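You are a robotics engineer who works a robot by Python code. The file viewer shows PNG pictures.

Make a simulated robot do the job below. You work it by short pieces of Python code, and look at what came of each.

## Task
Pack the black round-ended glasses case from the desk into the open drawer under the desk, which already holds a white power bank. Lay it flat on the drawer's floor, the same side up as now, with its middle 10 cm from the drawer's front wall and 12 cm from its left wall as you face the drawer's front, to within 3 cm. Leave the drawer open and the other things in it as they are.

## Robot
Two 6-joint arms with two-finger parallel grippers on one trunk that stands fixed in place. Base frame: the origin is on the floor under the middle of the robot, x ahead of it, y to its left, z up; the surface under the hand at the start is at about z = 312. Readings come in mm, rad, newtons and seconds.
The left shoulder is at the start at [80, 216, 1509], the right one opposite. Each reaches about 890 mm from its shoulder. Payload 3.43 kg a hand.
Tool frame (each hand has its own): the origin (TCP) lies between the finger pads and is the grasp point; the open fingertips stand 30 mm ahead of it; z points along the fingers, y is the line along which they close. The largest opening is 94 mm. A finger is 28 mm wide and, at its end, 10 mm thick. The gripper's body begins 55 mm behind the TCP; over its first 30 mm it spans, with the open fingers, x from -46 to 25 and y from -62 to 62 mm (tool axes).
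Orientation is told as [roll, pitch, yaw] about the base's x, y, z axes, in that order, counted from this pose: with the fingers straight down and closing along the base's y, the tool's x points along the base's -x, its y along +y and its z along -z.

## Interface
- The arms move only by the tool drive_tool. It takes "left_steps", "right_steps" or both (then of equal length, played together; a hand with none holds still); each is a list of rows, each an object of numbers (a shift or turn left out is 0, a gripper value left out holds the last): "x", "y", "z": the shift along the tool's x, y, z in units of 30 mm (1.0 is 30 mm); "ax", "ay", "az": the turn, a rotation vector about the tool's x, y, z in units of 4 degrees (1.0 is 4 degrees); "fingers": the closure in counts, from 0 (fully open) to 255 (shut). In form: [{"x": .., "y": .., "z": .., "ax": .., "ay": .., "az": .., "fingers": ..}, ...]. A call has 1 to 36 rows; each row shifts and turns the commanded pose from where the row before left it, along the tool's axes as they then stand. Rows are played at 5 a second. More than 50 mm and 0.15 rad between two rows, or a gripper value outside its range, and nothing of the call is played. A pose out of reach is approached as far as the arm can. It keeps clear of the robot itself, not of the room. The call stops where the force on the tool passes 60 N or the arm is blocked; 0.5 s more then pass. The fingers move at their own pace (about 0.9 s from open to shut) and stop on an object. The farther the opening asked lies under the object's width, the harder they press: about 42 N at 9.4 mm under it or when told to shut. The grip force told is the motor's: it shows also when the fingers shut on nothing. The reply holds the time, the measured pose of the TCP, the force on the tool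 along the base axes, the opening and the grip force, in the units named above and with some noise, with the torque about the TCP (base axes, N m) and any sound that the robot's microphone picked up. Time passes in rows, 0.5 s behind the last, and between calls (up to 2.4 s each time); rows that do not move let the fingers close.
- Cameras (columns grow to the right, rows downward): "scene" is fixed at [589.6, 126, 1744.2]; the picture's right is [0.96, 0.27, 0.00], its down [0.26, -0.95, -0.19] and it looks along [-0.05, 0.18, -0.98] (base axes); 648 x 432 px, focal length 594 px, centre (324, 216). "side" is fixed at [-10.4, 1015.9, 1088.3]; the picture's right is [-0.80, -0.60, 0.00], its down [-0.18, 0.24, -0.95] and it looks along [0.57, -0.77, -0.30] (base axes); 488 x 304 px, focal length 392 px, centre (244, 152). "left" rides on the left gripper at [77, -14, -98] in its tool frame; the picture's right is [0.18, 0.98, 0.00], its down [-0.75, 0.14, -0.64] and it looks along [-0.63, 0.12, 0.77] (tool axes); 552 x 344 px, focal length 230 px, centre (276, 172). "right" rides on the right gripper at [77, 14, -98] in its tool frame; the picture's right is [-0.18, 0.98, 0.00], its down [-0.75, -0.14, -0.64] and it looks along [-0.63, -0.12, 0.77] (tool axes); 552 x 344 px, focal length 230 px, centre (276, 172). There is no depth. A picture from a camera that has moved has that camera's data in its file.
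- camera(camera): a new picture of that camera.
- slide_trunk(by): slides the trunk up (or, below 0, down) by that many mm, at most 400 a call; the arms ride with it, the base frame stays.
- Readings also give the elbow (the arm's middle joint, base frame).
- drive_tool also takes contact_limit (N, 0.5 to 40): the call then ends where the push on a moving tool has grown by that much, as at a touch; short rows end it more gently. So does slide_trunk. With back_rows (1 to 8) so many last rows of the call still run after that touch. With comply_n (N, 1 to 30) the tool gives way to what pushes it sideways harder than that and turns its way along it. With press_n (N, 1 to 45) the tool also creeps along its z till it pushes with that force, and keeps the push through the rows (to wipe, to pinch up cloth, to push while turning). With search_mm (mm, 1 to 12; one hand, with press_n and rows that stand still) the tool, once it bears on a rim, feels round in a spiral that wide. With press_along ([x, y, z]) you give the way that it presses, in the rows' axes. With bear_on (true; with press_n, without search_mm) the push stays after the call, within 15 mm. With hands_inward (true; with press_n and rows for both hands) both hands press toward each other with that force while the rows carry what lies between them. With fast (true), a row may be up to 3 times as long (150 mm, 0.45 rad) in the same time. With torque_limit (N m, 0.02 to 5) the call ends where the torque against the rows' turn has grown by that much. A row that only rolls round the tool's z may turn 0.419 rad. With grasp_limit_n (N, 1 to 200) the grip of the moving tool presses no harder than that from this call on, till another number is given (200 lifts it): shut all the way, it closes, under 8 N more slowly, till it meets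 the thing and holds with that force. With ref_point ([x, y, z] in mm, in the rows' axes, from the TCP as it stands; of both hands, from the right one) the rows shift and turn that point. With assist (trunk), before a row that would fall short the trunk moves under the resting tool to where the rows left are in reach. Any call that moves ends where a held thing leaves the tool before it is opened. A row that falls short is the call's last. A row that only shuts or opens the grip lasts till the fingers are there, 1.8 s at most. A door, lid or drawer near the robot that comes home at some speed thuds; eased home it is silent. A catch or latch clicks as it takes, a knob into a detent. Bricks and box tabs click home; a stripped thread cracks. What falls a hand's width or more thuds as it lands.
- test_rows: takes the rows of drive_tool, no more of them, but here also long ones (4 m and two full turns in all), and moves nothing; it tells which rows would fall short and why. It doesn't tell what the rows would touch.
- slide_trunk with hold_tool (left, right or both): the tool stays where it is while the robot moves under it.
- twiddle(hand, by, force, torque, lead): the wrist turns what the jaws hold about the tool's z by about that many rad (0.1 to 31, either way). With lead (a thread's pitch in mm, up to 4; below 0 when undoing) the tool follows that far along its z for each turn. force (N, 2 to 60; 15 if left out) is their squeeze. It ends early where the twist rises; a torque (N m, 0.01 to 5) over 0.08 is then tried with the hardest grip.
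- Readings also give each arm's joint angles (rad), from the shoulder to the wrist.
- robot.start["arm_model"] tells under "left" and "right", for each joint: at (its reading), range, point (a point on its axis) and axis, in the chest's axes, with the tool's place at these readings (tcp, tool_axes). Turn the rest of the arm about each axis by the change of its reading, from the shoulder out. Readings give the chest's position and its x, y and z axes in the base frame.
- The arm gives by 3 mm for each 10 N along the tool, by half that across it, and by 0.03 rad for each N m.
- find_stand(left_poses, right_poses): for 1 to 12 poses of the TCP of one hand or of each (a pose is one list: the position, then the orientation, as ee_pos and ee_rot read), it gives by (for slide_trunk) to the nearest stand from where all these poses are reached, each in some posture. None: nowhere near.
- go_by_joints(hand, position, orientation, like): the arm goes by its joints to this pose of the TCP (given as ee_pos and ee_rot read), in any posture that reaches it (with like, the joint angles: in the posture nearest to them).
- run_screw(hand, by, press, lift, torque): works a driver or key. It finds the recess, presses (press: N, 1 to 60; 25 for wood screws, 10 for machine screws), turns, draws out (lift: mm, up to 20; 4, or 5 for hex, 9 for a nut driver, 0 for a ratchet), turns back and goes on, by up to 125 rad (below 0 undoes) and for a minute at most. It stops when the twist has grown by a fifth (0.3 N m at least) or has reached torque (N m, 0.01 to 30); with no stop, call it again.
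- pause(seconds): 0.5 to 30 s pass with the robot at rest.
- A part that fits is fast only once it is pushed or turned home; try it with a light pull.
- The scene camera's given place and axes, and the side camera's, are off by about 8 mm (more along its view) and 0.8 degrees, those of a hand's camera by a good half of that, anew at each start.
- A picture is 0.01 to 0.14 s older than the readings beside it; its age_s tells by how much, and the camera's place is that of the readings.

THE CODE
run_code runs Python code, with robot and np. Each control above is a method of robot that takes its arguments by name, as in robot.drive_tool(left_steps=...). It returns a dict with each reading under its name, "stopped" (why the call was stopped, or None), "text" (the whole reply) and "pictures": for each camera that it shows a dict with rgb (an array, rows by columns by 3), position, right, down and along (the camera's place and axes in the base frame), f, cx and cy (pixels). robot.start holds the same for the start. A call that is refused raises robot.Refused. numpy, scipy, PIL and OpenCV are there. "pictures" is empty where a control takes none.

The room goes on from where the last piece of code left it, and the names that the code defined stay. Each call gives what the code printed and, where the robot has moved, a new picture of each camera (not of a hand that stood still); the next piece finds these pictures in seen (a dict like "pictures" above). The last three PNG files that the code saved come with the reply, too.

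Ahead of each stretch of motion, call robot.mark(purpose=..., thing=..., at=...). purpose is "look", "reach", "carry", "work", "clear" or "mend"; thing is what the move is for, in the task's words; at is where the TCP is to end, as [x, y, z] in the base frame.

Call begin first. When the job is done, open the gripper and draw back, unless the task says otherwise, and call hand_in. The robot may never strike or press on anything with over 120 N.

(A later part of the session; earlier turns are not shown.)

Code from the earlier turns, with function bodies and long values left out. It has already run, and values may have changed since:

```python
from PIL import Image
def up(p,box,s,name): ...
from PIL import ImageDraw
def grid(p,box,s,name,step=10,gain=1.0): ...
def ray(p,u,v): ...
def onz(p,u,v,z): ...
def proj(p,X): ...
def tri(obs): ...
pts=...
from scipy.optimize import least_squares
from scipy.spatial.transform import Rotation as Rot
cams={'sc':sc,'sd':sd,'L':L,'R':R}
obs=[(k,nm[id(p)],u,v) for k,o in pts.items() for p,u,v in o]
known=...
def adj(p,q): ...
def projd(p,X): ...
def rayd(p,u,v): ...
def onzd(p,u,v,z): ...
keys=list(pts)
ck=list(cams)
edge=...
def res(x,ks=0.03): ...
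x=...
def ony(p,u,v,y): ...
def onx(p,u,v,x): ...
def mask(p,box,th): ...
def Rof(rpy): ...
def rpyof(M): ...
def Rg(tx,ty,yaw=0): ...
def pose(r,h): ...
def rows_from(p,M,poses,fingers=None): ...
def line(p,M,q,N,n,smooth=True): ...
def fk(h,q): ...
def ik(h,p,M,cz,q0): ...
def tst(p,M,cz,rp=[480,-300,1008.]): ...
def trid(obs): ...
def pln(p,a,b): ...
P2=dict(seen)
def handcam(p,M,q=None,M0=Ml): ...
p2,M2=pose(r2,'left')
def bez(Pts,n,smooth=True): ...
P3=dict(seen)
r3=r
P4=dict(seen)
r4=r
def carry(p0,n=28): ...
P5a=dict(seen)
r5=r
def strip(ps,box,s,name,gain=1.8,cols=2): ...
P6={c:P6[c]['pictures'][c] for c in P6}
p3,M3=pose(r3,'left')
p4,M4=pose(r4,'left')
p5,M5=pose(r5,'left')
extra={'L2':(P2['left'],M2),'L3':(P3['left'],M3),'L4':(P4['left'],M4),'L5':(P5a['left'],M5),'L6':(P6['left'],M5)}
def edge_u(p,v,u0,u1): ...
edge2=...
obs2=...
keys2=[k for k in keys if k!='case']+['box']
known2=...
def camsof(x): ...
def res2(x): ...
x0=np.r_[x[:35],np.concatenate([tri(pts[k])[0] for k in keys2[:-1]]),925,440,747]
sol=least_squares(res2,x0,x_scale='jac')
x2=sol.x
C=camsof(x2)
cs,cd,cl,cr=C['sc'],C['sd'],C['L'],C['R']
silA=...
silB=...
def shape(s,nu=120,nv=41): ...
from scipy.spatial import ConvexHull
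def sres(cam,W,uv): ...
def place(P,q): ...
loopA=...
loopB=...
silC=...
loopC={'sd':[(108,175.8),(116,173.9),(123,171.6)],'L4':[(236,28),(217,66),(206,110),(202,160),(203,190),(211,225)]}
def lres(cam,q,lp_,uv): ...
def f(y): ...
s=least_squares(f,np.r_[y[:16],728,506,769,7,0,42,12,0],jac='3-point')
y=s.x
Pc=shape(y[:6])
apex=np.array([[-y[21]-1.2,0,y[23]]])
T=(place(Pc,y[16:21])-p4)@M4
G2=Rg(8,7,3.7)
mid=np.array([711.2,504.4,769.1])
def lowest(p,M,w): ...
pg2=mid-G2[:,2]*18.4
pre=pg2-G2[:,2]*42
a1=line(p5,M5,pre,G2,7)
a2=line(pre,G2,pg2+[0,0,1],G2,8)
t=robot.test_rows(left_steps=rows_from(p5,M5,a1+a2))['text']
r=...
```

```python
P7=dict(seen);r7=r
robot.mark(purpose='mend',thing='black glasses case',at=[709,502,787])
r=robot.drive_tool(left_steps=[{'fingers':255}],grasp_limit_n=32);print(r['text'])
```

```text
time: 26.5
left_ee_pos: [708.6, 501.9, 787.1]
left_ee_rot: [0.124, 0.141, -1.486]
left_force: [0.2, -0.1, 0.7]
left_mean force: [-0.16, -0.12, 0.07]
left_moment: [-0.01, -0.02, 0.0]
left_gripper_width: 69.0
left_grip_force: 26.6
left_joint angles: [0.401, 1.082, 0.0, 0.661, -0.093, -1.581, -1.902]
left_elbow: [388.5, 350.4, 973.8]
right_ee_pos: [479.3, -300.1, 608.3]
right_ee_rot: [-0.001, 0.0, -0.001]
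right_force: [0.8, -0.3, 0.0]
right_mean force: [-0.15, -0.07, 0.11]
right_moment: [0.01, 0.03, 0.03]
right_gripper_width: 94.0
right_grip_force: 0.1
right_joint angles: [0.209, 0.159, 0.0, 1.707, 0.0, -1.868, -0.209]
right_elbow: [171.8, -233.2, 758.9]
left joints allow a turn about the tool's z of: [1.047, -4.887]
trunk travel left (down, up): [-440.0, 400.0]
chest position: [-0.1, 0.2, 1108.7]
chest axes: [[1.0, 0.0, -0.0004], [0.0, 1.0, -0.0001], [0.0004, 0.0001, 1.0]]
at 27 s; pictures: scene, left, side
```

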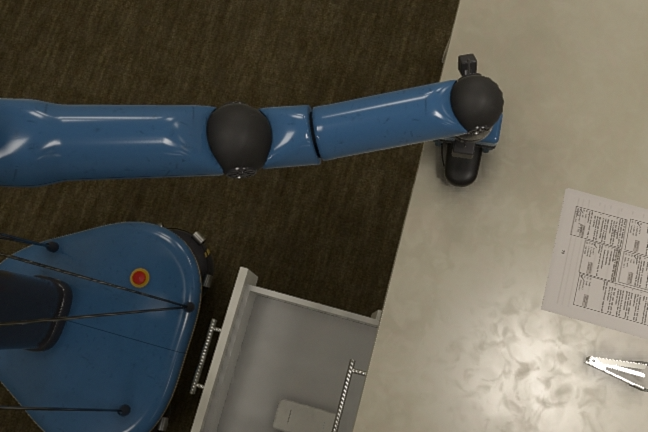

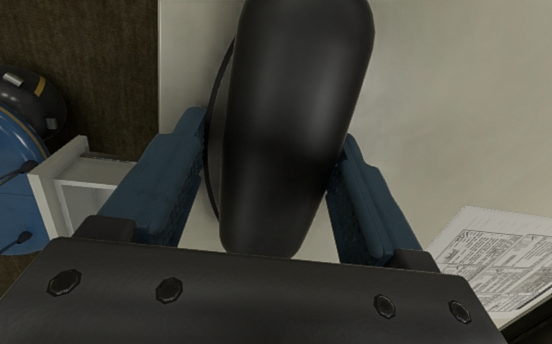

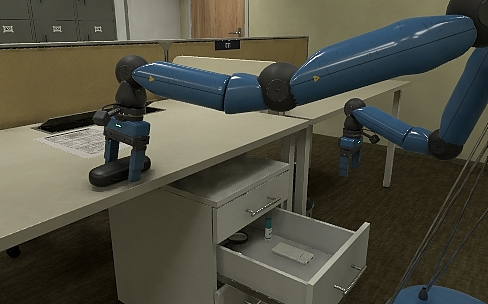

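```python
P8=dict(seen);r8=r
p8,M8=pose(r,'left')
robot.mark(purpose='carry',thing='black glasses case',at=[477,57,351])
top=p8+[0,-2,30]
r=robot.drive_tool(left_steps=rows_from(p8,G2,line(p8,G2,top,G2,6)));print(r['text'])
```

```text
time: 28.2
left_ee_pos: [708.5, 500.6, 818.1]
left_ee_rot: [0.124, 0.139, -1.485]
left_force: [0.6, 0.5, -0.1]
left_moment: [0.01, 0.03, -0.01]
left_gripper_width: 69.0
left_grip_force: 26.5
left_joint angles: [0.398, 1.096, 0.0, 0.73, -0.093, -1.663, -1.908]
left_elbow: [390.6, 345.5, 976.6]
right_ee_pos: [479.3, -300.1, 608.3]
right_ee_rot: [-0.001, 0.0, -0.001]
right_force: [0.4, 0.9, 0.8]
right_moment: [-0.03, 0.02, -0.02]
right_gripper_width: 94.0
right_grip_force: 0.0
right_joint angles: [0.209, 0.159, 0.0, 1.707, 0.0, -1.868, -0.209]
right_elbow: [171.8, -233.2, 758.9]
left joints allow a turn about the tool's z of: [1.047, -4.887]
trunk travel left (down, up): [-440.0, 400.0]
chest position: [0.0, 0.2, 1108.7]
chest axes: [[1.0, 0.0, -0.0005], [0.0, 1.0, -0.0001], [0.0005, 0.0001, 1.0]]
at 28 s; pictures: scene, left, side
```

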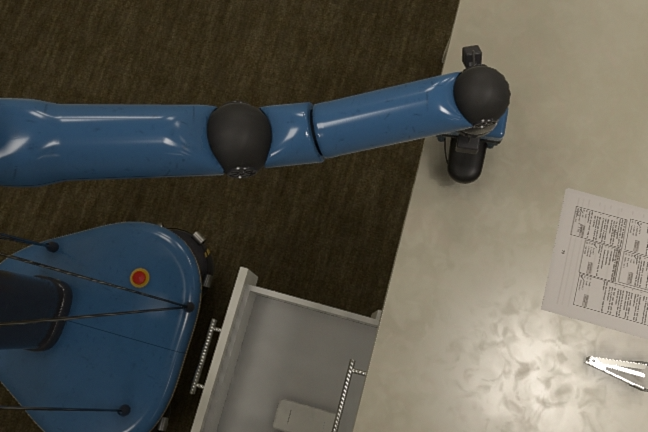

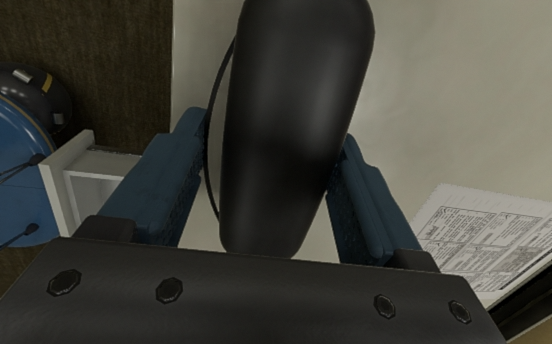

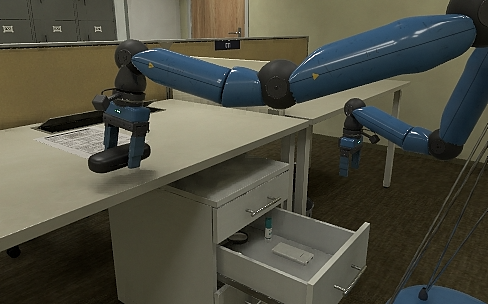

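```python
P9=dict(seen);r9=r;p9,M9=pose(r,'left')
P10={c:robot.camera(camera=c)['pictures'][c] for c in('side','scene','left')}
def edges(p_,rows=(20,60,100,235)):
    o=[]
    for v in rows:
        g=p_['rgb'].astype(float).mean(2)[v-1:v+2].mean(0);th=52
        lo=205 if v>90 else 195
        idx=[i for i in range(lo,380 if v<200 else 325) if (g[i]-th)*(g[i+1]-th)<0]
        u=[round(i+.5+(th-g[i])/(g[i+1]-g[i]),1) for i in idx];o.append((v,float(u[0]),float(u[-1])))
    return o
for P_ in(P8,P9,P10):print(edges(P_['left']))
grid(P10['left'],(170,0,400,265),5,'a.png',gain=2);grid(P10['side'],(78,125,162,185),14,'b.png',gain=1.4)
```

```text
[(20, 239.1, 372.6), (60, 222.7, 368.6), (100, 208.9, 356.5), (235, 220.1, 305.1)]
[(20, 238.4, 372.7), (60, 223.0, 368.7), (100, 209.4, 356.5), (235, 220.0, 305.3)]
[(20, 238.3, 372.8), (60, 222.9, 368.8), (100, 209.3, 356.6), (235, 219.9, 305.5)]
at 28 s; pictures: a.png, b.png
```

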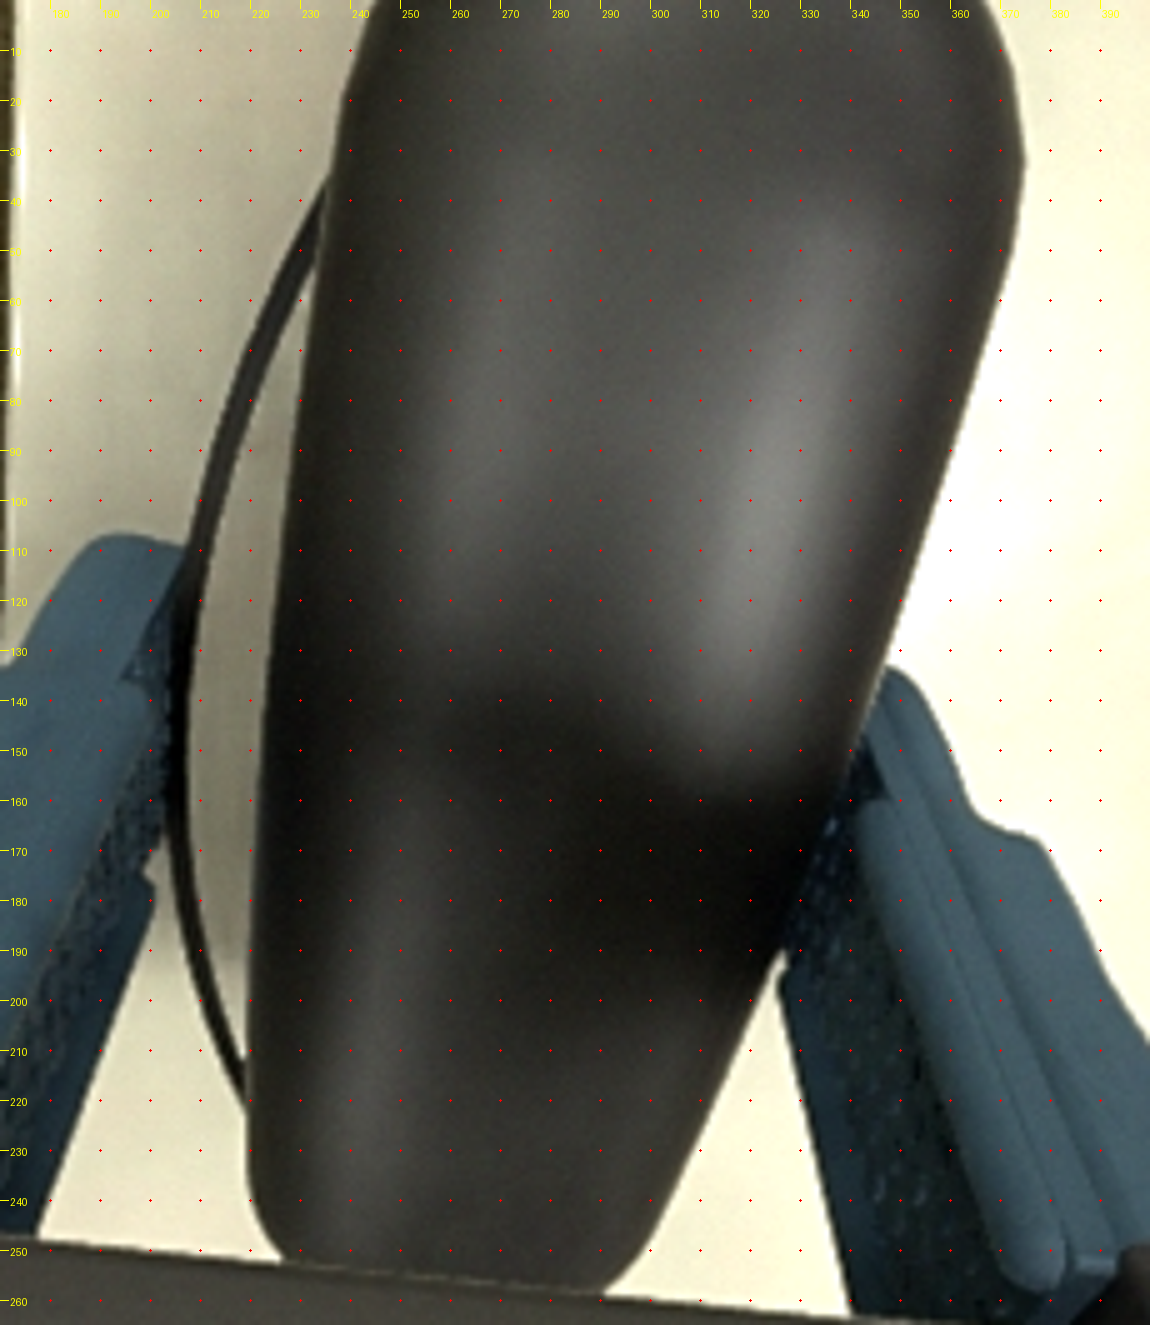

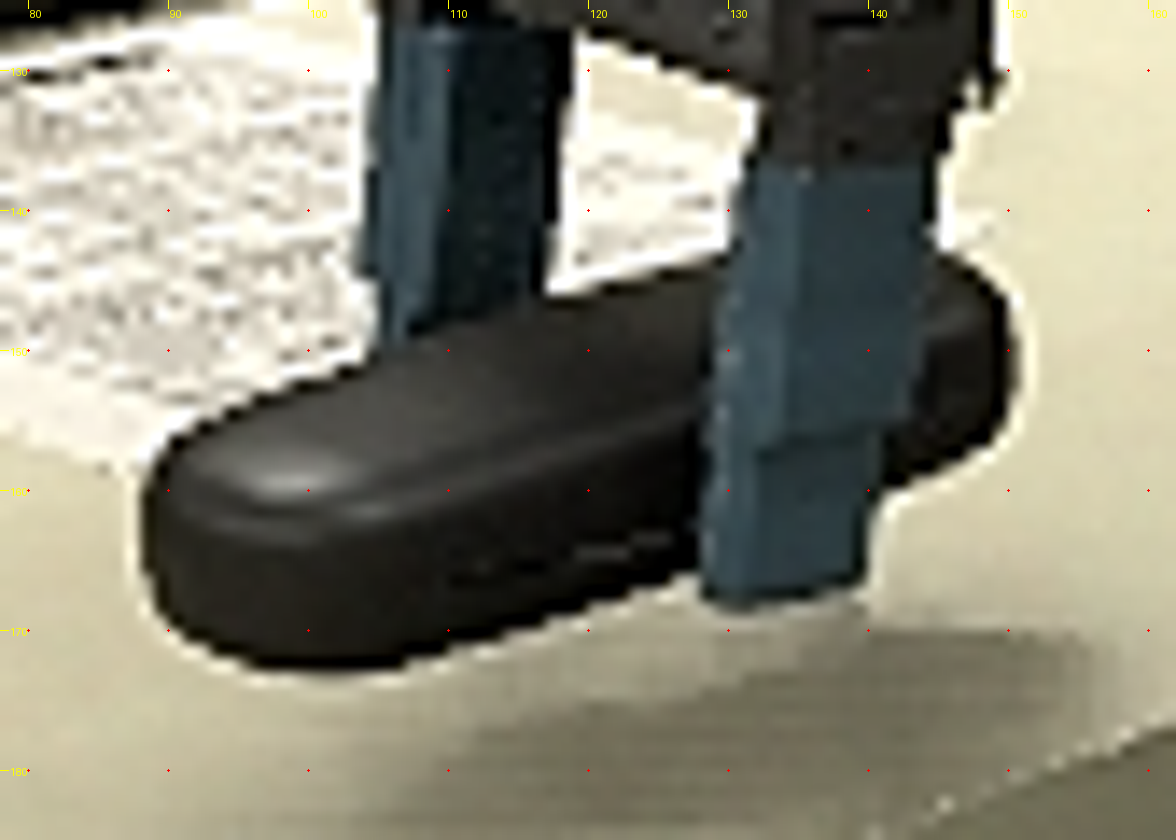

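```python
C['L10']=handcam(P10['left'],M9)
silD={'L10':[(245,0),(238.3,20),(231.3,60),(225.7,110),(221,170),(219.3,220),(220.5,240),(226,251.5),(292,257.5),(301,246),(314,216),(327,188),(345,138),(356.6,100),(368.8,60),(375,32),(372.3,15),(366,0)],
'sd':[(88.2,163),(90,157),(95,153.8),(103,151),(118,146.3),(129,143.4),(147,144),(150.5,151),(148,157),(142,160),(120,168.3),(110,171.5),(101,173),(94,171.8),(90,169)]}
loopD={'L10':[(231,47),(219,75),(210,107),(205.5,150),(208,188),(216,213)],'sd':[(112,165.9),(117,165.2),(121,164.3),(125,163.4)]}
def fitpose(sil,lo,q0):
    def f(q):
        W=place(Pc,q);o=[]
        for c,uv in sil.items(): o+=list(sres(C[c],W,uv)/(0.4 if c in('sc','sd','L') else 1))
        for c,uv in lo.items(): o+=list(lres(C[c],q,y[21:24],uv)/(0.4 if c in('sc','sd','L') else 1))
        return np.array(o)
    s=least_squares(f,q0,jac='3-point');return s.x,s.cost,len(s.fun)
qD,*e_=fitpose(silD,loopD,[716,503,800,-9,3.7,0]);print(qD.round(1),e_)
T=(place(Pc,qD)-p9)@M9;print('far contact in tool',T[T[:,1].argmax()].round(1),'loop',((place(apex,qD)-p9)@M9).round(1))
print('left wall',[onzd(cr,*q,312).round(1) for q in[(324.3,5),(326.5,55)]],[onzd(cs,*q,312).round(1) for q in[(258,294.5),(320,311.5)]])
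print('front wall',[onzd(cs,*q,312).round(1) for q in[(255.5,296),(250,315),(246,330)]])
grid(P10['scene'],(180,255,300,432),7,'a.png',gain=1.5);grid(P10['left'],(30,120,150,230),10,'b.png',gain=1.6)
```

```text
[716.8 500.7 800.   -6.    3.8  -0.4] [np.float64(19.589969957590224), 43]
far contact in tool [-3.2 37.  19.3] loop [[ -2.8 -35.7  16.6]]
left wall [array([505.3, 177.7, 312. ]), array([635.5, 178.5, 312. ])] [array([385.5, 180.6, 312. ]), array([538.9, 180.8, 312. ])]
front wall [array([380.8, 175.6, 312. ]), array([381. , 129.3, 312. ]), array([381.9,  93.4, 312. ])]
at 28 s; pictures: a.png, b.png
```

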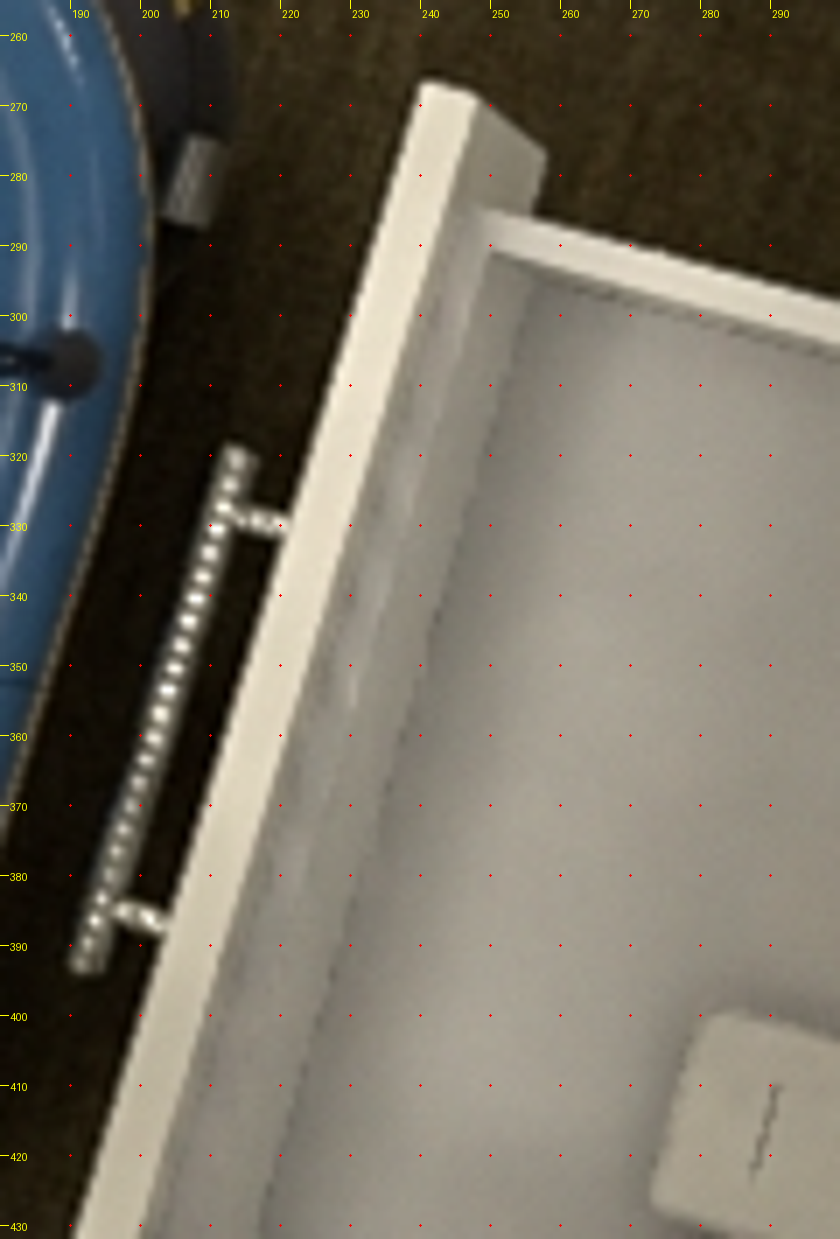

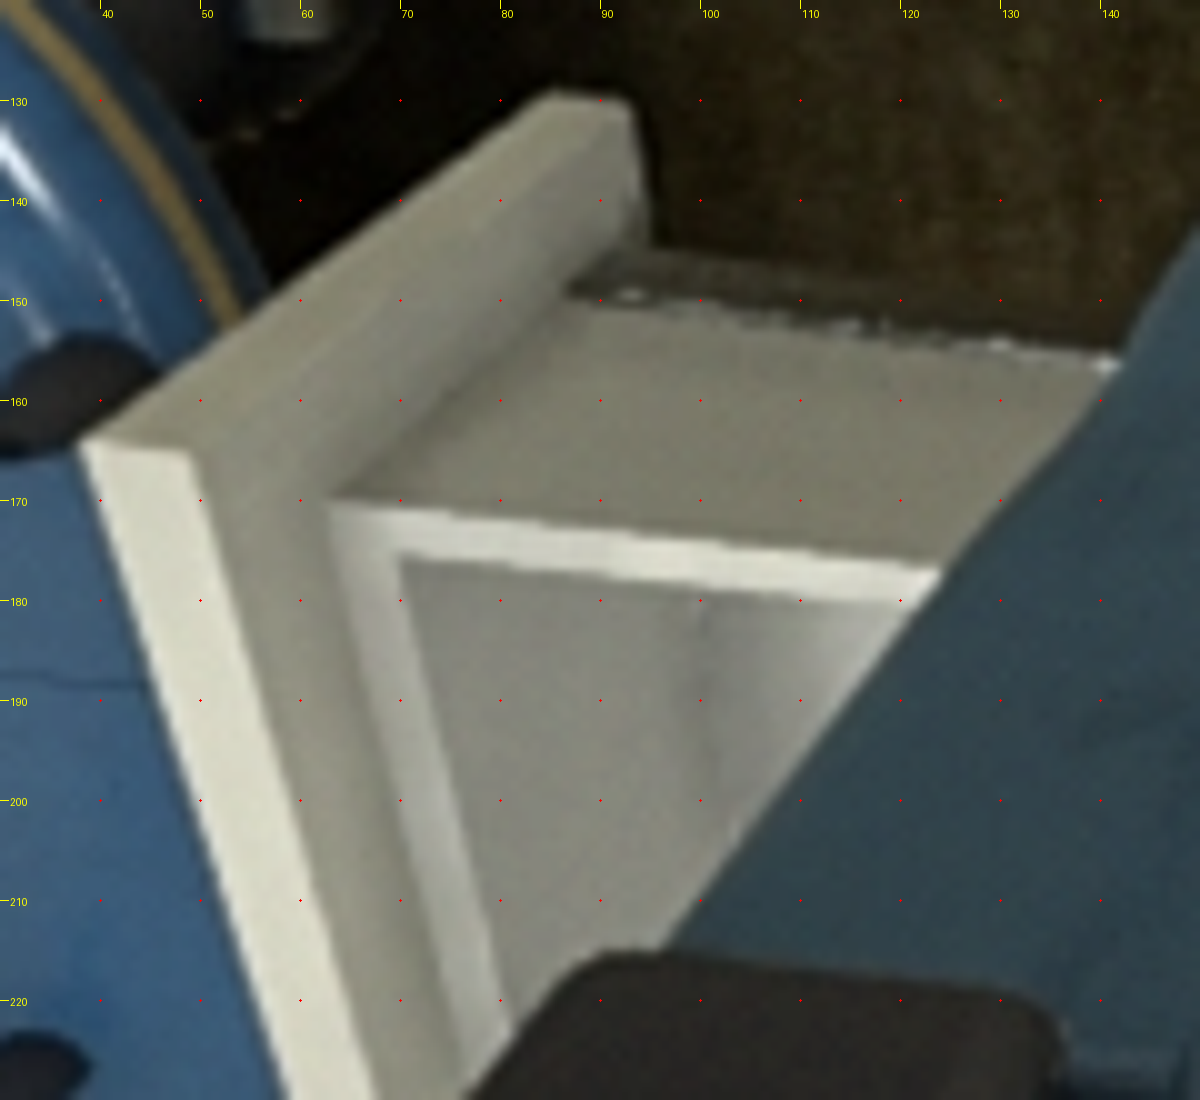

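```python
off=M9.T@(qD[:3]-p9)
G3=Rg(8,-5,0)
goal=np.array([483,60,312+21.5]);pp=goal-G3@off;print(off,pp,lowest(pp,G3,84))
above=np.array([pp[0],pp[1],458.])
def carry(p0,n=32):
    ps=bez([p0,[590,450,850],[480,200,740],[pp[0],pp[1],570],above],n);o=[]
    for i,a in enumerate(ps):
        t=(i+1)/n;s=t*t*(3-2*t)
        o.append((a,Rg(8,7-12*s+15*np.sin(np.pi*min(1,s/0.95))**1.3,3.7*(1-s))))
    return o
cp=carry(p9);q=np.array(r9['left_joint angles']);Tc=(place(Pc,qD)-p9)@M9
for a,N in cp:
    q,e=ik('left',a,N,1108.7,q);W=Tc@N.T+a;print(a.round(),q.round(2),(fk('left',q)[2][3]+[0,0,1108.7]).round(),W.min(0).round(),W.max(0).round())
print(robot.test_rows(left_steps=rows_from(p9,G2,cp+[(above-[0,0,25],G3)]))['text'])
```

```text
[-3.11781654  6.00471763 18.75865912] [478.67496431  60.4767734  352.96102411] 316.8929224190344
[707. 500. 818.] [ 0.4   1.1   0.    0.73 -0.09 -1.66 -1.91] [392. 347. 976.] [683. 420. 779.] [748. 580. 822.]
[703. 498. 819.] [ 0.4   1.07  0.    0.78 -0.09 -1.69 -1.92] [389. 346. 968.] [679. 418. 780.] [744. 578. 823.]
[697. 495. 821.] [ 0.4   1.04  0.    0.86 -0.09 -1.73 -1.92] [385. 344. 956.] [673. 415. 781.] [738. 575. 824.]
[688. 490. 822.] [ 0.4   0.99  0.    0.96 -0.09 -1.77 -1.92] [378. 340. 941.] [664. 410. 783.] [729. 570. 825.]
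[678. 483. 823.] [ 0.39  0.94  0.    1.07 -0.09 -1.82 -1.92] [370. 336. 924.] [654. 402. 783.] [719. 563. 826.]
[665. 473. 823.] [ 0.39  0.88  0.    1.18 -0.09 -1.87 -1.92] [360. 330. 906.] [642. 392. 783.] [706. 553. 827.]
[652. 460. 822.] [ 0.38  0.82  0.    1.3  -0.08 -1.91 -1.92] [348. 322. 887.] [629. 380. 782.] [693. 540. 826.]
[637. 444. 819.] [ 0.36  0.75  0.    1.42 -0.08 -1.94 -1.9 ] [335. 313. 868.] [615. 364. 779.] [678. 525. 823.]
[622. 426. 813.] [ 0.34  0.68  0.    1.54 -0.08 -1.97 -1.89] [320. 302. 850.] [600. 345. 774.] [663. 506. 818.]
[606. 404. 806.] [ 0.32  0.6   0.    1.65 -0.08 -1.99 -1.86] [304. 289. 831.] [584. 324. 767.] [648. 484. 811.]
[590. 380. 796.] [ 0.28  0.53  0.    1.75 -0.08 -2.   -1.83] [285. 275. 814.] [569. 299. 757.] [632. 460. 802.]
[574. 353. 784.] [ 0.24  0.45  0.    1.84 -0.09 -1.99 -1.8 ] [265. 260. 798.] [554. 273. 745.] [616. 434. 790.]
[559. 325. 769.] [ 0.18  0.37  0.    1.91 -0.11 -1.98 -1.75] [243. 246. 785.] [539. 245. 730.] [602. 405. 775.]
[545. 296. 752.] [ 0.12  0.3   0.    1.96 -0.12 -1.96 -1.7 ] [221. 233. 774.] [526. 216. 713.] [588. 376. 758.]
[533. 267. 733.] [ 0.05  0.24  0.    1.98 -0.14 -1.93 -1.64] [201. 222. 765.] [513. 186. 694.] [575. 347. 739.]
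[521. 238. 712.] [-0.02  0.19  0.    1.98 -0.16 -1.89 -1.57] [183. 213. 760.] [501. 157. 673.] [563. 318. 718.]
[512. 210. 690.] [-0.09  0.15  0.    1.96 -0.18 -1.86 -1.5 ] [170. 207. 756.] [491. 129. 651.] [553. 290. 695.]
[503. 183. 667.] [-0.16  0.13  0.    1.91 -0.19 -1.83 -1.43] [161. 202. 754.] [483. 103. 628.] [544. 264. 672.]
[496. 159. 643.] [-0.22  0.12  0.    1.85 -0.19 -1.8  -1.37] [157. 198. 753.] [475.  79. 604.] [537. 239. 648.]
[491. 138. 620.] [-0.28  0.12  0.    1.78 -0.19 -1.78 -1.31] [157. 194. 754.] [469.  57. 581.] [531. 218. 624.]
[487. 119. 597.] [-0.32  0.13  0.    1.69 -0.18 -1.75 -1.26] [161. 189. 755.] [464.  38. 557.] [526. 199. 600.]
[484. 103. 575.] [-0.35  0.16  0.    1.59 -0.16 -1.72 -1.23] [167. 184. 757.] [460.  23. 535.] [522. 183. 578.]
[482.  90. 554.] [-0.37  0.18  0.    1.5  -0.15 -1.69 -1.2 ] [175. 178. 759.] [458.  10. 514.] [520. 170. 557.]
[480.  80. 535.] [-0.39  0.21  0.    1.4  -0.13 -1.65 -1.18] [184. 173. 762.] [456.  -0. 495.] [518. 160. 537.]
[480.  73. 517.] [-0.4   0.24  0.    1.3  -0.12 -1.62 -1.16] [193. 168. 766.] [454.  -8. 477.] [516. 153. 519.]
[479.  67. 502.] [-0.41  0.27  0.    1.21 -0.11 -1.58 -1.16] [201. 163. 770.] [453. -13. 461.] [515. 147. 504.]
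[479.  64. 489.] [-0.41  0.3   0.    1.13 -0.1  -1.55 -1.15] [209. 159. 773.] [453. -17. 448.] [515. 144. 491.]
[479.  62. 478.] [-0.41  0.32  0.    1.07 -0.1  -1.51 -1.15] [215. 156. 776.] [452. -19. 437.] [514. 142. 480.]
[479.  61. 469.] [-0.41  0.33  0.    1.02 -0.09 -1.48 -1.15] [220. 154. 778.] [452. -20. 428.] [514. 141. 471.]
[479.  61. 463.] [-0.42  0.34  0.    0.98 -0.09 -1.46 -1.14] [223. 152. 780.] [452. -20. 422.] [514. 140. 465.]
[479.  60. 459.] [-0.42  0.35  0.    0.96 -0.09 -1.44 -1.14] [225. 152. 781.] [452. -20. 418.] [514. 140. 461.]
[479.  60. 458.] [-0.42  0.35  0.    0.95 -0.09 -1.43 -1.14] [226. 151. 781.] [452. -20. 417.] [514. 140. 460.]
every row is in reach
at 28 s; pictures: scene, side
```

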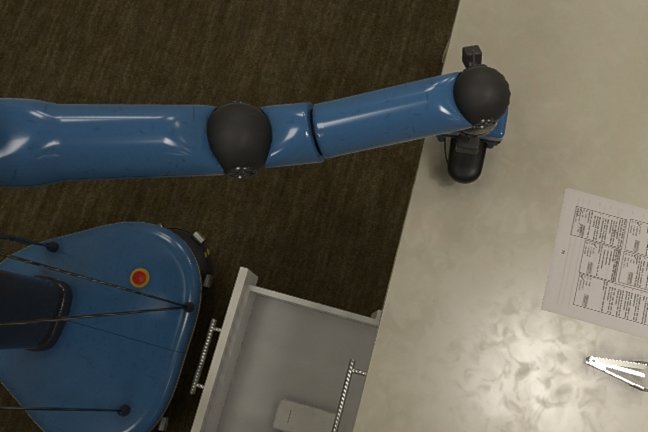

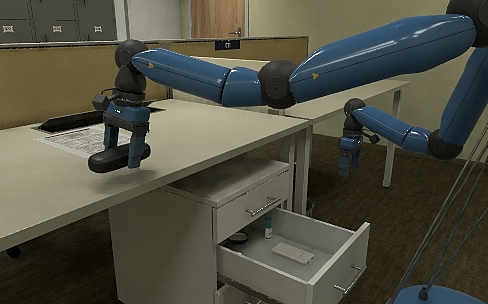

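```python
above=np.array([pp[0],pp[1],445.])
def carry(p0,n=32):
    ps=bez([p0,[590,450,850],[480,200,740],[pp[0],pp[1],570],above],n);o=[]
    for i,a in enumerate(ps):
        t=(i+1)/n;s=t*t*(3-2*t)
        o.append((a,Rg(8,7-12*s+17*np.sin(np.pi*min(1,s/0.9))**1.3,3.7*(1-s))))
    return o
rows=rows_from(p9,G2,carry(p9))
t=robot.test_rows(left_steps=rows)['text'];print(t)
e=edges(robot.camera(camera='left')['pictures']['left']);print(e)
if t.startswith('every') and abs(e[2][2]-356.6)<1.5 and abs(e[1][1]-223)<1.5:
    robot.mark(purpose='carry',thing='black glasses case',at=pp.round(1).tolist())
    r=robot.drive_tool(left_steps=rows);print(r['text'])
```

```text
every row is in reach
[(20, 238.4, 372.7), (60, 223.0, 368.7), (100, 209.4, 356.5), (235, 220.0, 305.3)]
time: 34.8
left_ee_pos: [476.2, 60.0, 445.8]
left_ee_rot: [-0.088, 0.135, -1.585]
left_force: [-0.9, -0.1, -1.6]
left_moment: [0.01, 0.0, 0.04]
left_gripper_width: 69.0
left_grip_force: 26.5
left_joint angles: [-0.415, 0.367, 0.0, 0.881, -0.093, -1.384, -1.141]
left_elbow: [230.1, 148.2, 784.3]
right_ee_pos: [479.2, -300.3, 608.3]
right_ee_rot: [-0.001, 0.0, -0.001]
right_force: [0.7, 0.0, 0.5]
right_moment: [-0.01, 0.0, 0.01]
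right_gripper_width: 94.0
right_grip_force: 0.0
right_joint angles: [0.209, 0.159, 0.0, 1.707, 0.0, -1.868, -0.209]
right_elbow: [171.8, -233.2, 758.9]
left joints allow a turn about the tool's z of: [1.745, -4.014]
trunk travel left (down, up): [-440.0, 400.0]
chest position: [-0.1, 0.0, 1108.7]
chest axes: [[1.0, 0.0, -0.0003], [0.0, 1.0, 0.0001], [0.0003, -0.0001, 1.0]]
at 35 s; pictures: scene, left, side
```

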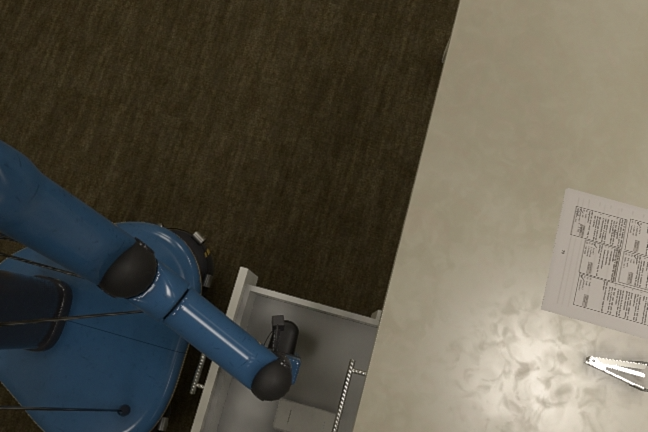

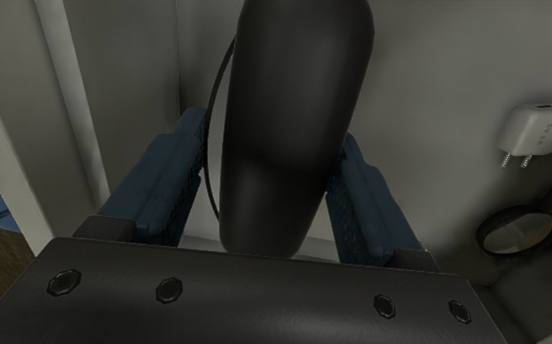

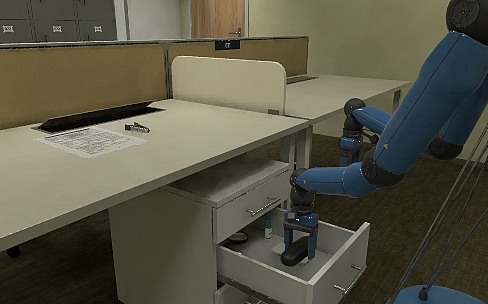

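```python
P11=dict(seen);r11=r;p11,M11=pose(r,'left');c11=handcam(P11['left'],M11)
W=Tc@M11.T+p11;print((p11+M11@off).round(1),W.min(0).round(1),W.max(0).round(1))
print('front floor line',onzd(c11,177,10,312).round(1),onzd(c11,181,100,312).round(1),'pb',onzd(c11,322,257,322).round(1))
def overlay(p_,cam,Wl,box,s,name,gain=1.7):
    grid(p_,box,s,name,step=20,gain=gain);im=Image.open(name);d=ImageDraw.Draw(im)
    for W_ in Wl:
        U=projd(cam,W_);U=U[ConvexHull(U).vertices];U=(U-box[:2])*s;d.line([tuple(a) for a in np.r_[U,U[:1]]],fill=(0,255,0))
    im.save(name)
Wd=W-[0,0,W[:,2].min()-312]
pb=np.array([[504,-32,322.5],[503,-98.5,322.5],[641,-33,322.5],[642,-100,322.5]])
overlay(P11['left'],c11,[Wd,pb],(0,0,552,344),3,'a.png',2.2);overlay(P10['scene'],cs,[Wd],(190,250,400,432),6,'b.png',1.3);overlay(P11['side'],cd,[W,Wd],(200,160,390,304),7,'c.png')
```

```text
[480.5  59.4 426.3] [449.5 -20.9 404.9] [511.5 139.8 447.8]
front floor line [380.5 116.7 312. ] [381.4  42.9 312. ] pb [ 575.8 -134.5  322. ]
at 35 s; pictures: a.png, b.png, c.png
```

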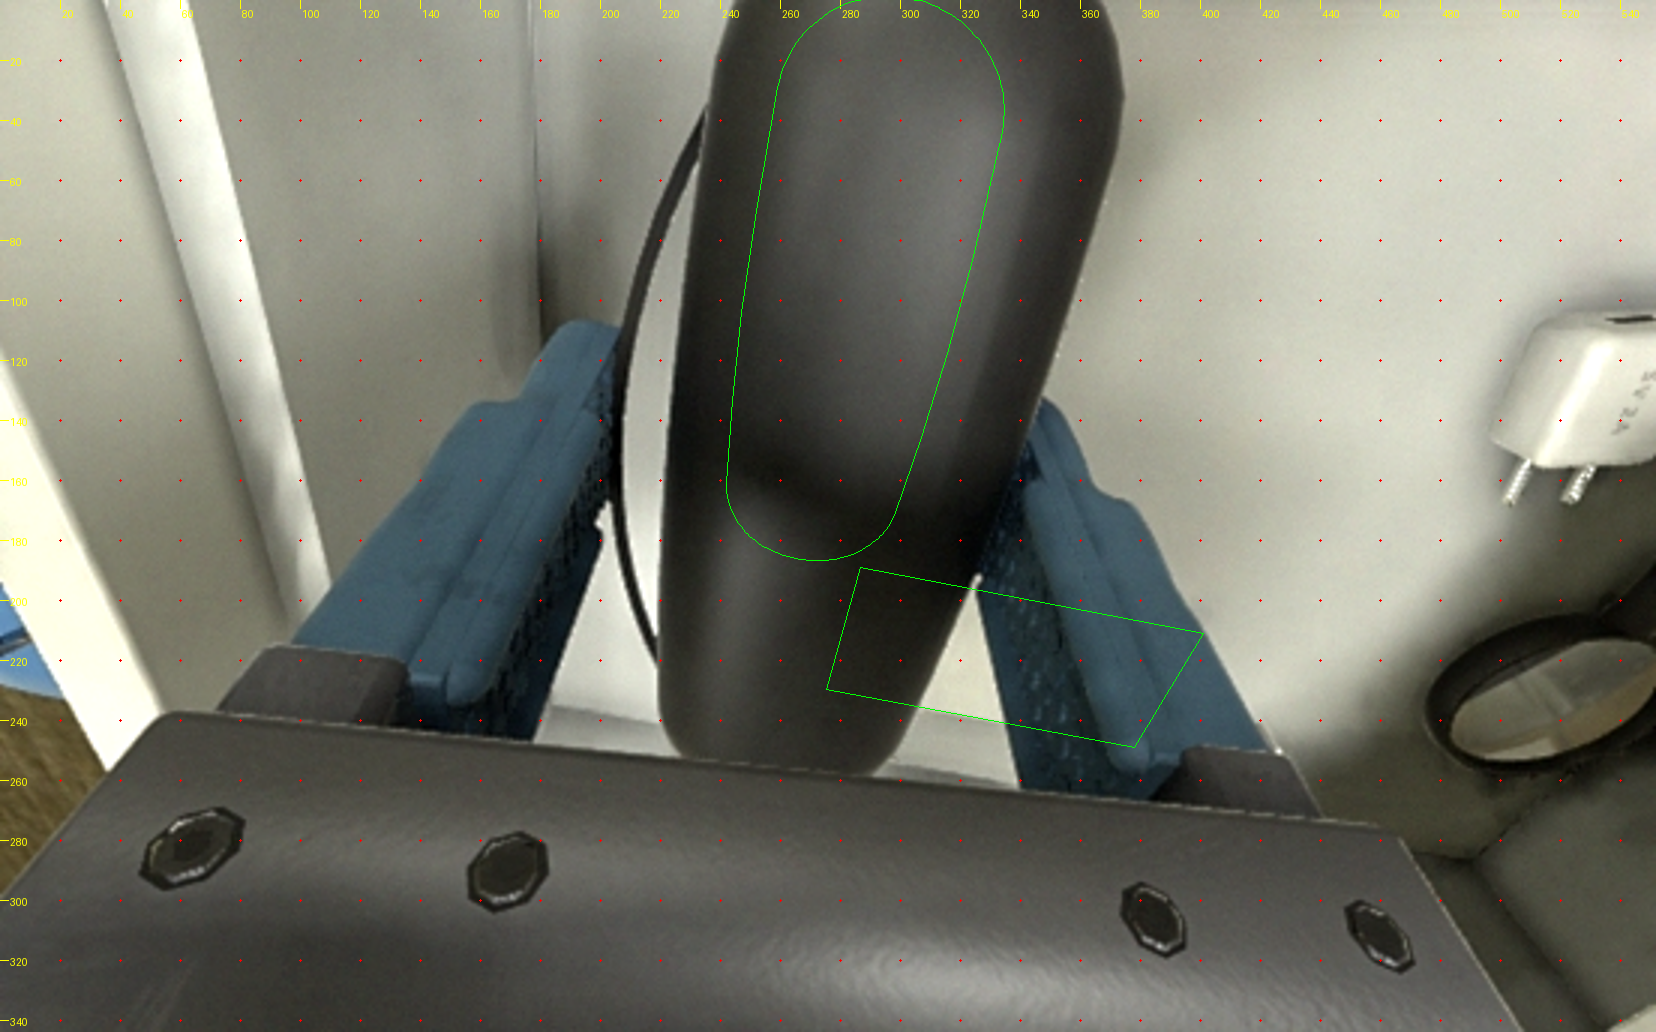

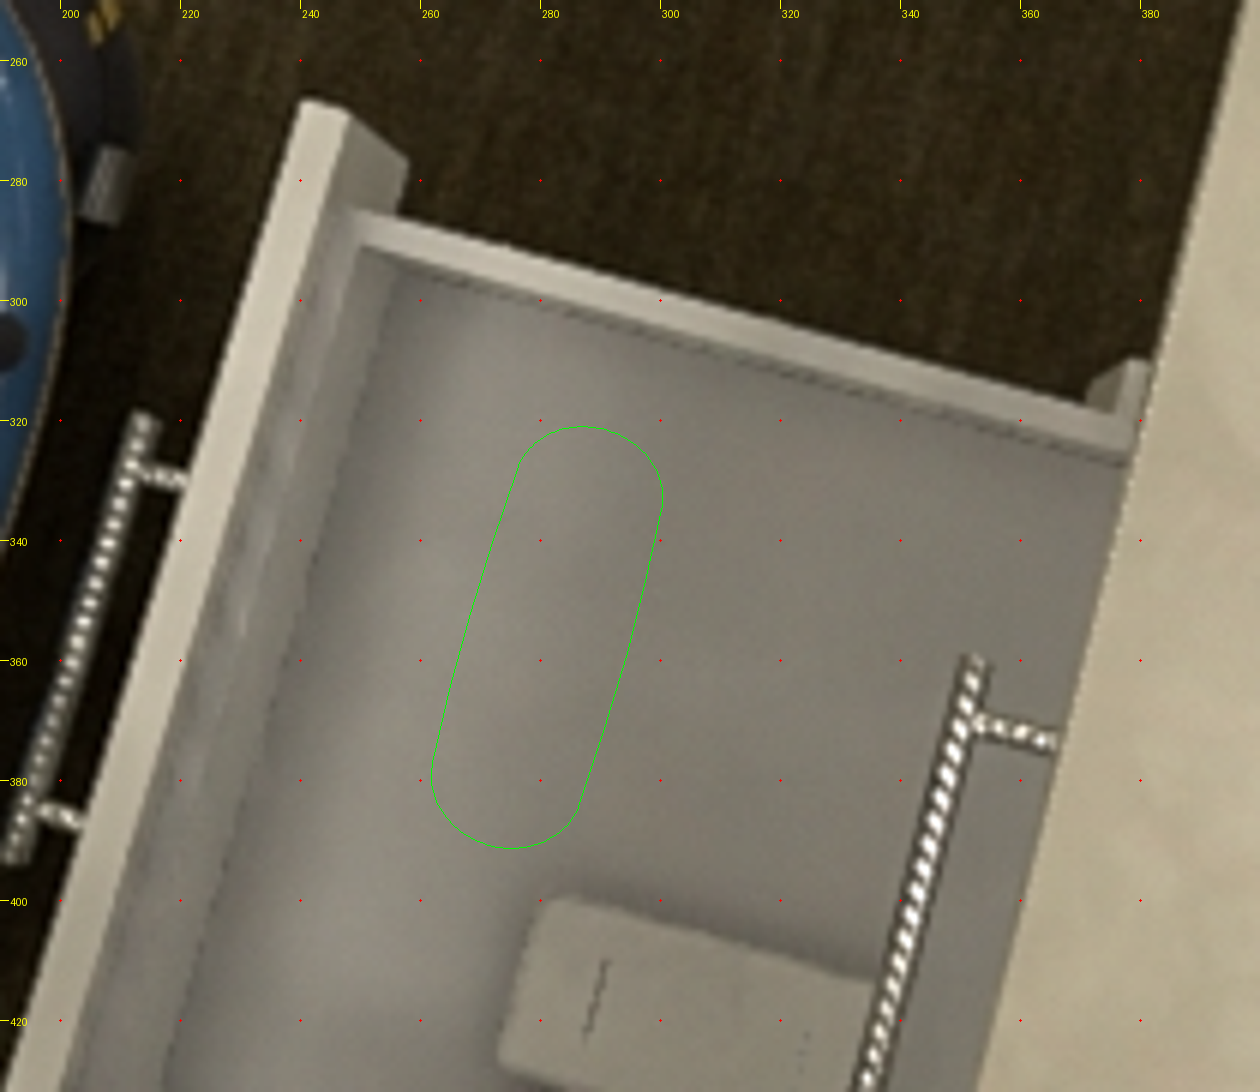

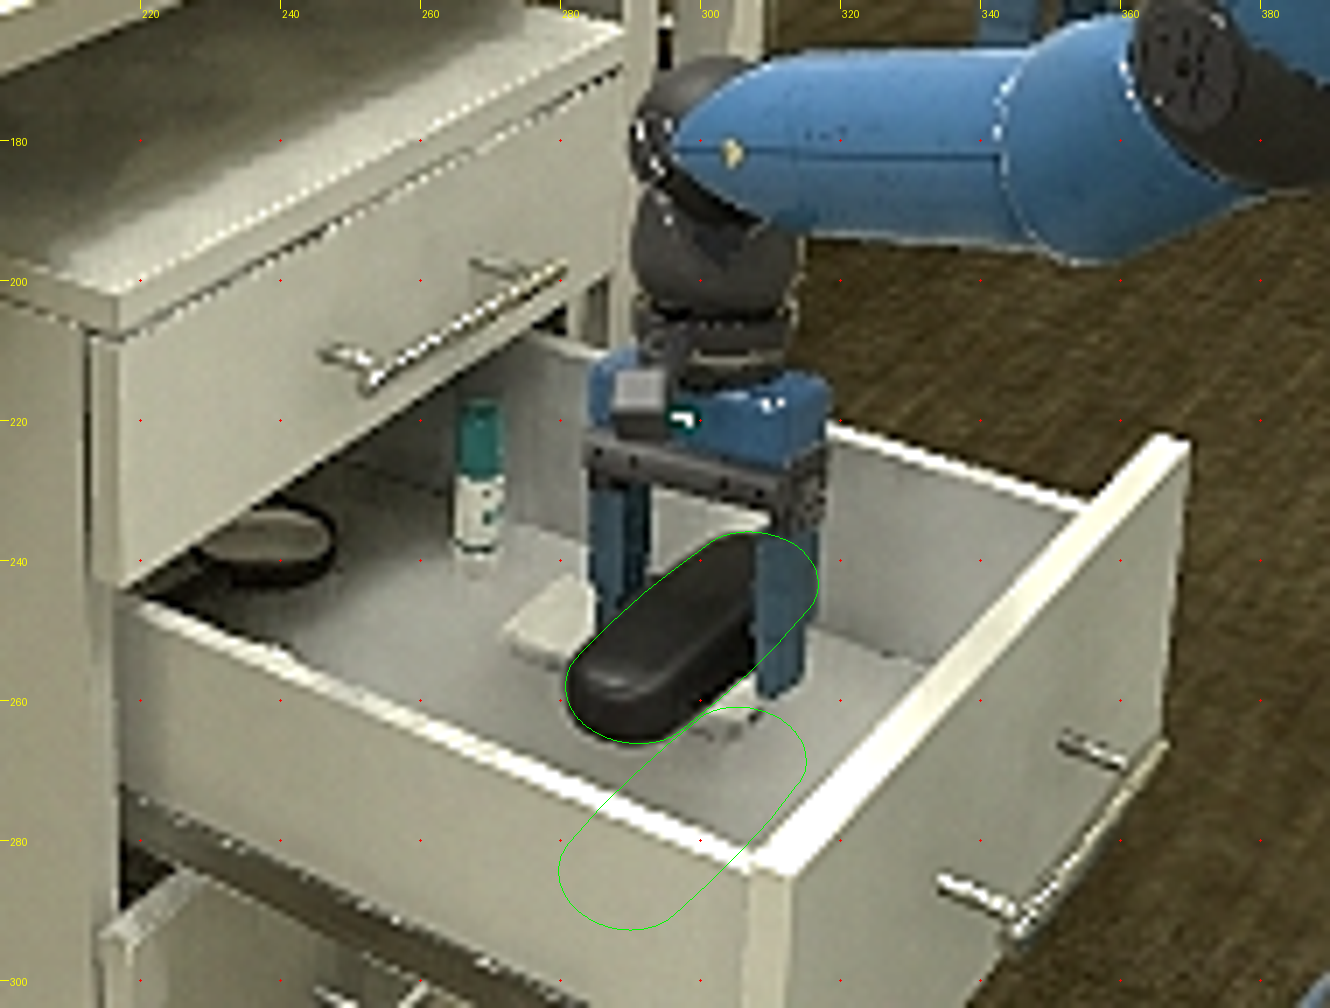

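```python
robot.mark(purpose='carry',thing='black glasses case',at=[476,60,352])
r=robot.slide_trunk(by=-94,contact_limit=3);print(r['text'])
```

```text
time: 41.2
left_ee_pos: [478.4, 60.0, 352.7]
left_ee_rot: [-0.088, 0.135, -1.585]
left_force: [0.4, -0.2, -1.7]
left_moment: [0.02, 0.0, 0.02]
left_gripper_width: 69.0
left_grip_force: 27.0
left_joint angles: [-0.415, 0.368, 0.0, 0.876, -0.093, -1.379, -1.14]
left_elbow: [230.2, 150.2, 689.4]
right_ee_pos: [480.4, -300.3, 515.4]
right_ee_rot: [-0.001, 0.0, -0.001]
right_force: [0.0, -0.3, 0.5]
right_moment: [0.03, -0.01, -0.01]
right_gripper_width: 94.0
right_grip_force: 0.1
right_joint angles: [0.209, 0.161, 0.0, 1.705, 0.0, -1.866, -0.209]
right_elbow: [172.7, -234.9, 663.5]
trunk travel left (down, up): [-346.0, 494.0]
chest position: [-0.2, -0.6, 1016.0]
chest axes: [[1.0, 0.0, -0.0003], [0.0, 1.0, 0.0], [0.0003, 0.0, 1.0]]
at 41 s; pictures: scene, right, left, side
```

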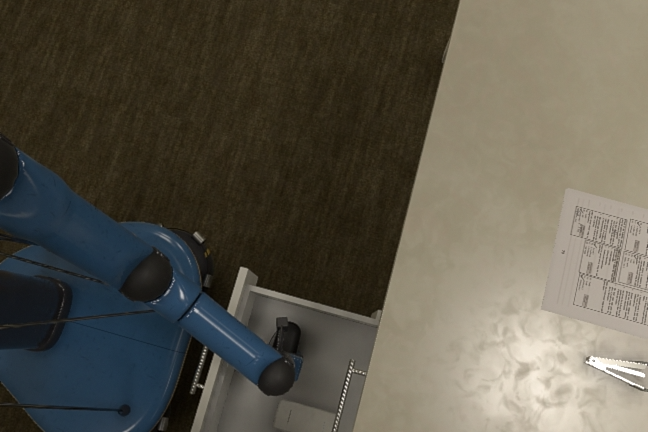

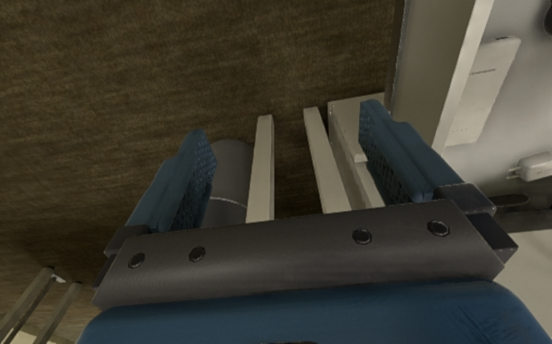

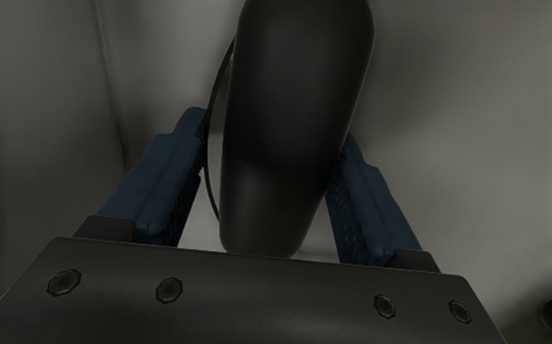

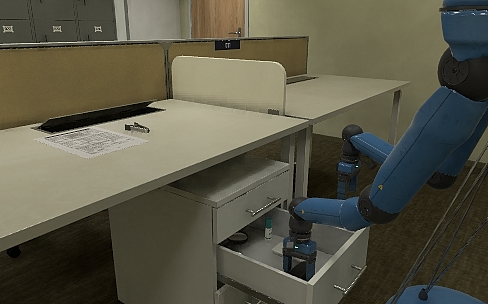

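```python
p,M=pose(r,'left')
robot.mark(purpose='carry',thing='black glasses case',at=[478,60,350])
r=robot.drive_tool(left_steps=rows_from(p,M,line(p,M,p-[0,0,8],M,9,smooth=False)),contact_limit=2);print(r['text'])
```

```text
time: 42.5
left_ee_pos: [478.7, 60.7, 349.2]
left_ee_rot: [-0.087, 0.135, -1.584]
left_force: [0.1, 0.7, 0.4]
left_moment: [0.01, 0.01, 0.0]
left_gripper_width: 69.0
left_grip_force: 26.3
left_joint angles: [-0.415, 0.375, 0.0, 0.86, -0.093, -1.37, -1.138]
left_elbow: [230.9, 148.4, 695.1]
right_ee_pos: [480.3, -300.3, 515.4]
right_ee_rot: [-0.001, 0.0, -0.001]
right_force: [1.4, 0.4, -0.2]
right_moment: [0.0, -0.04, -0.03]
right_gripper_width: 94.0
right_grip_force: 0.0
right_joint angles: [0.209, 0.161, 0.0, 1.705, 0.0, -1.866, -0.209]
right_elbow: [172.7, -234.9, 663.5]
left joints allow a turn about the tool's z of: [1.745, -4.014]
trunk travel left (down, up): [-347.0, 493.0]
chest position: [-0.3, -0.7, 1016.0]
chest axes: [[1.0, 0.0, -0.0002], [0.0, 1.0, 0.0001], [0.0002, -0.0001, 1.0]]
stopped in row 4 (left hand): the force on the tool changed by as much as was asked; the commanded pose now lies on the row's line, as far along as the tool got
at 42 s; pictures: scene, side
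```

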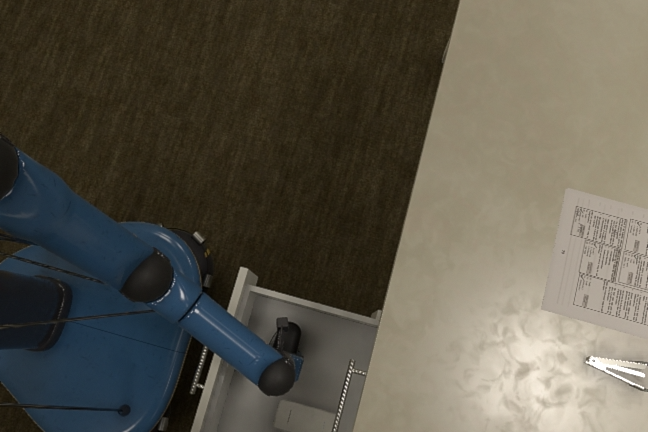

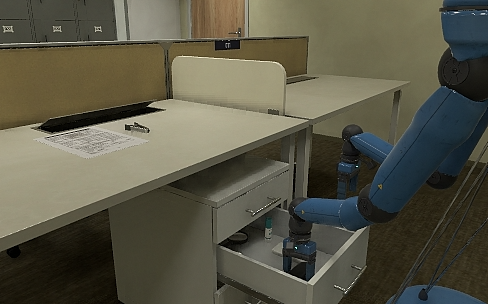

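```python
Pb=robot.camera(camera='left')['pictures']['left']
robot.mark(purpose='clear',thing='black glasses case',at=[479,61,349])
r=robot.drive_tool(left_steps=[{'fingers':20}]);print(r['text'])
P12={'left':robot.camera(camera='left')['pictures']['left']};r12=r
strip([Pb,P12['left']],(150,0,400,265),3.5,'a.png',gain=2.8)
```

```text
time: 43.2
left_ee_pos: [478.7, 60.7, 349.1]
left_ee_rot: [-0.087, 0.135, -1.584]
left_force: [0.4, -0.2, -0.1]
left_mean force: [-0.49, 0.01, 0.13]
left_moment: [0.0, 0.02, -0.01]
left_gripper_width: 86.9
left_grip_force: 0.1
left_joint angles: [-0.415, 0.375, 0.0, 0.86, -0.093, -1.37, -1.138]
left_elbow: [230.9, 148.4, 695.1]
right_ee_pos: [480.4, -300.3, 515.4]
right_ee_rot: [-0.001, 0.0, -0.001]
right_force: [0.6, -0.5, 0.3]
right_mean force: [0.07, -0.02, -0.34]
right_moment: [0.01, 0.02, 0.03]
right_gripper_width: 94.0
right_grip_force: 0.0
right_joint angles: [0.209, 0.161, 0.0, 1.705, 0.0, -1.866, -0.209]
right_elbow: [172.7, -234.9, 663.5]
left joints allow a turn about the tool's z of: [1.745, -4.014]
trunk travel left (down, up): [-347.0, 493.0]
chest position: [-0.3, -0.7, 1016.0]
chest axes: [[1.0, 0.0, -0.0002], [0.0, 1.0, 0.0001], [0.0002, -0.0001, 1.0]]
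at 43 s; pictures: scene, left, side, t.png, a.png
```

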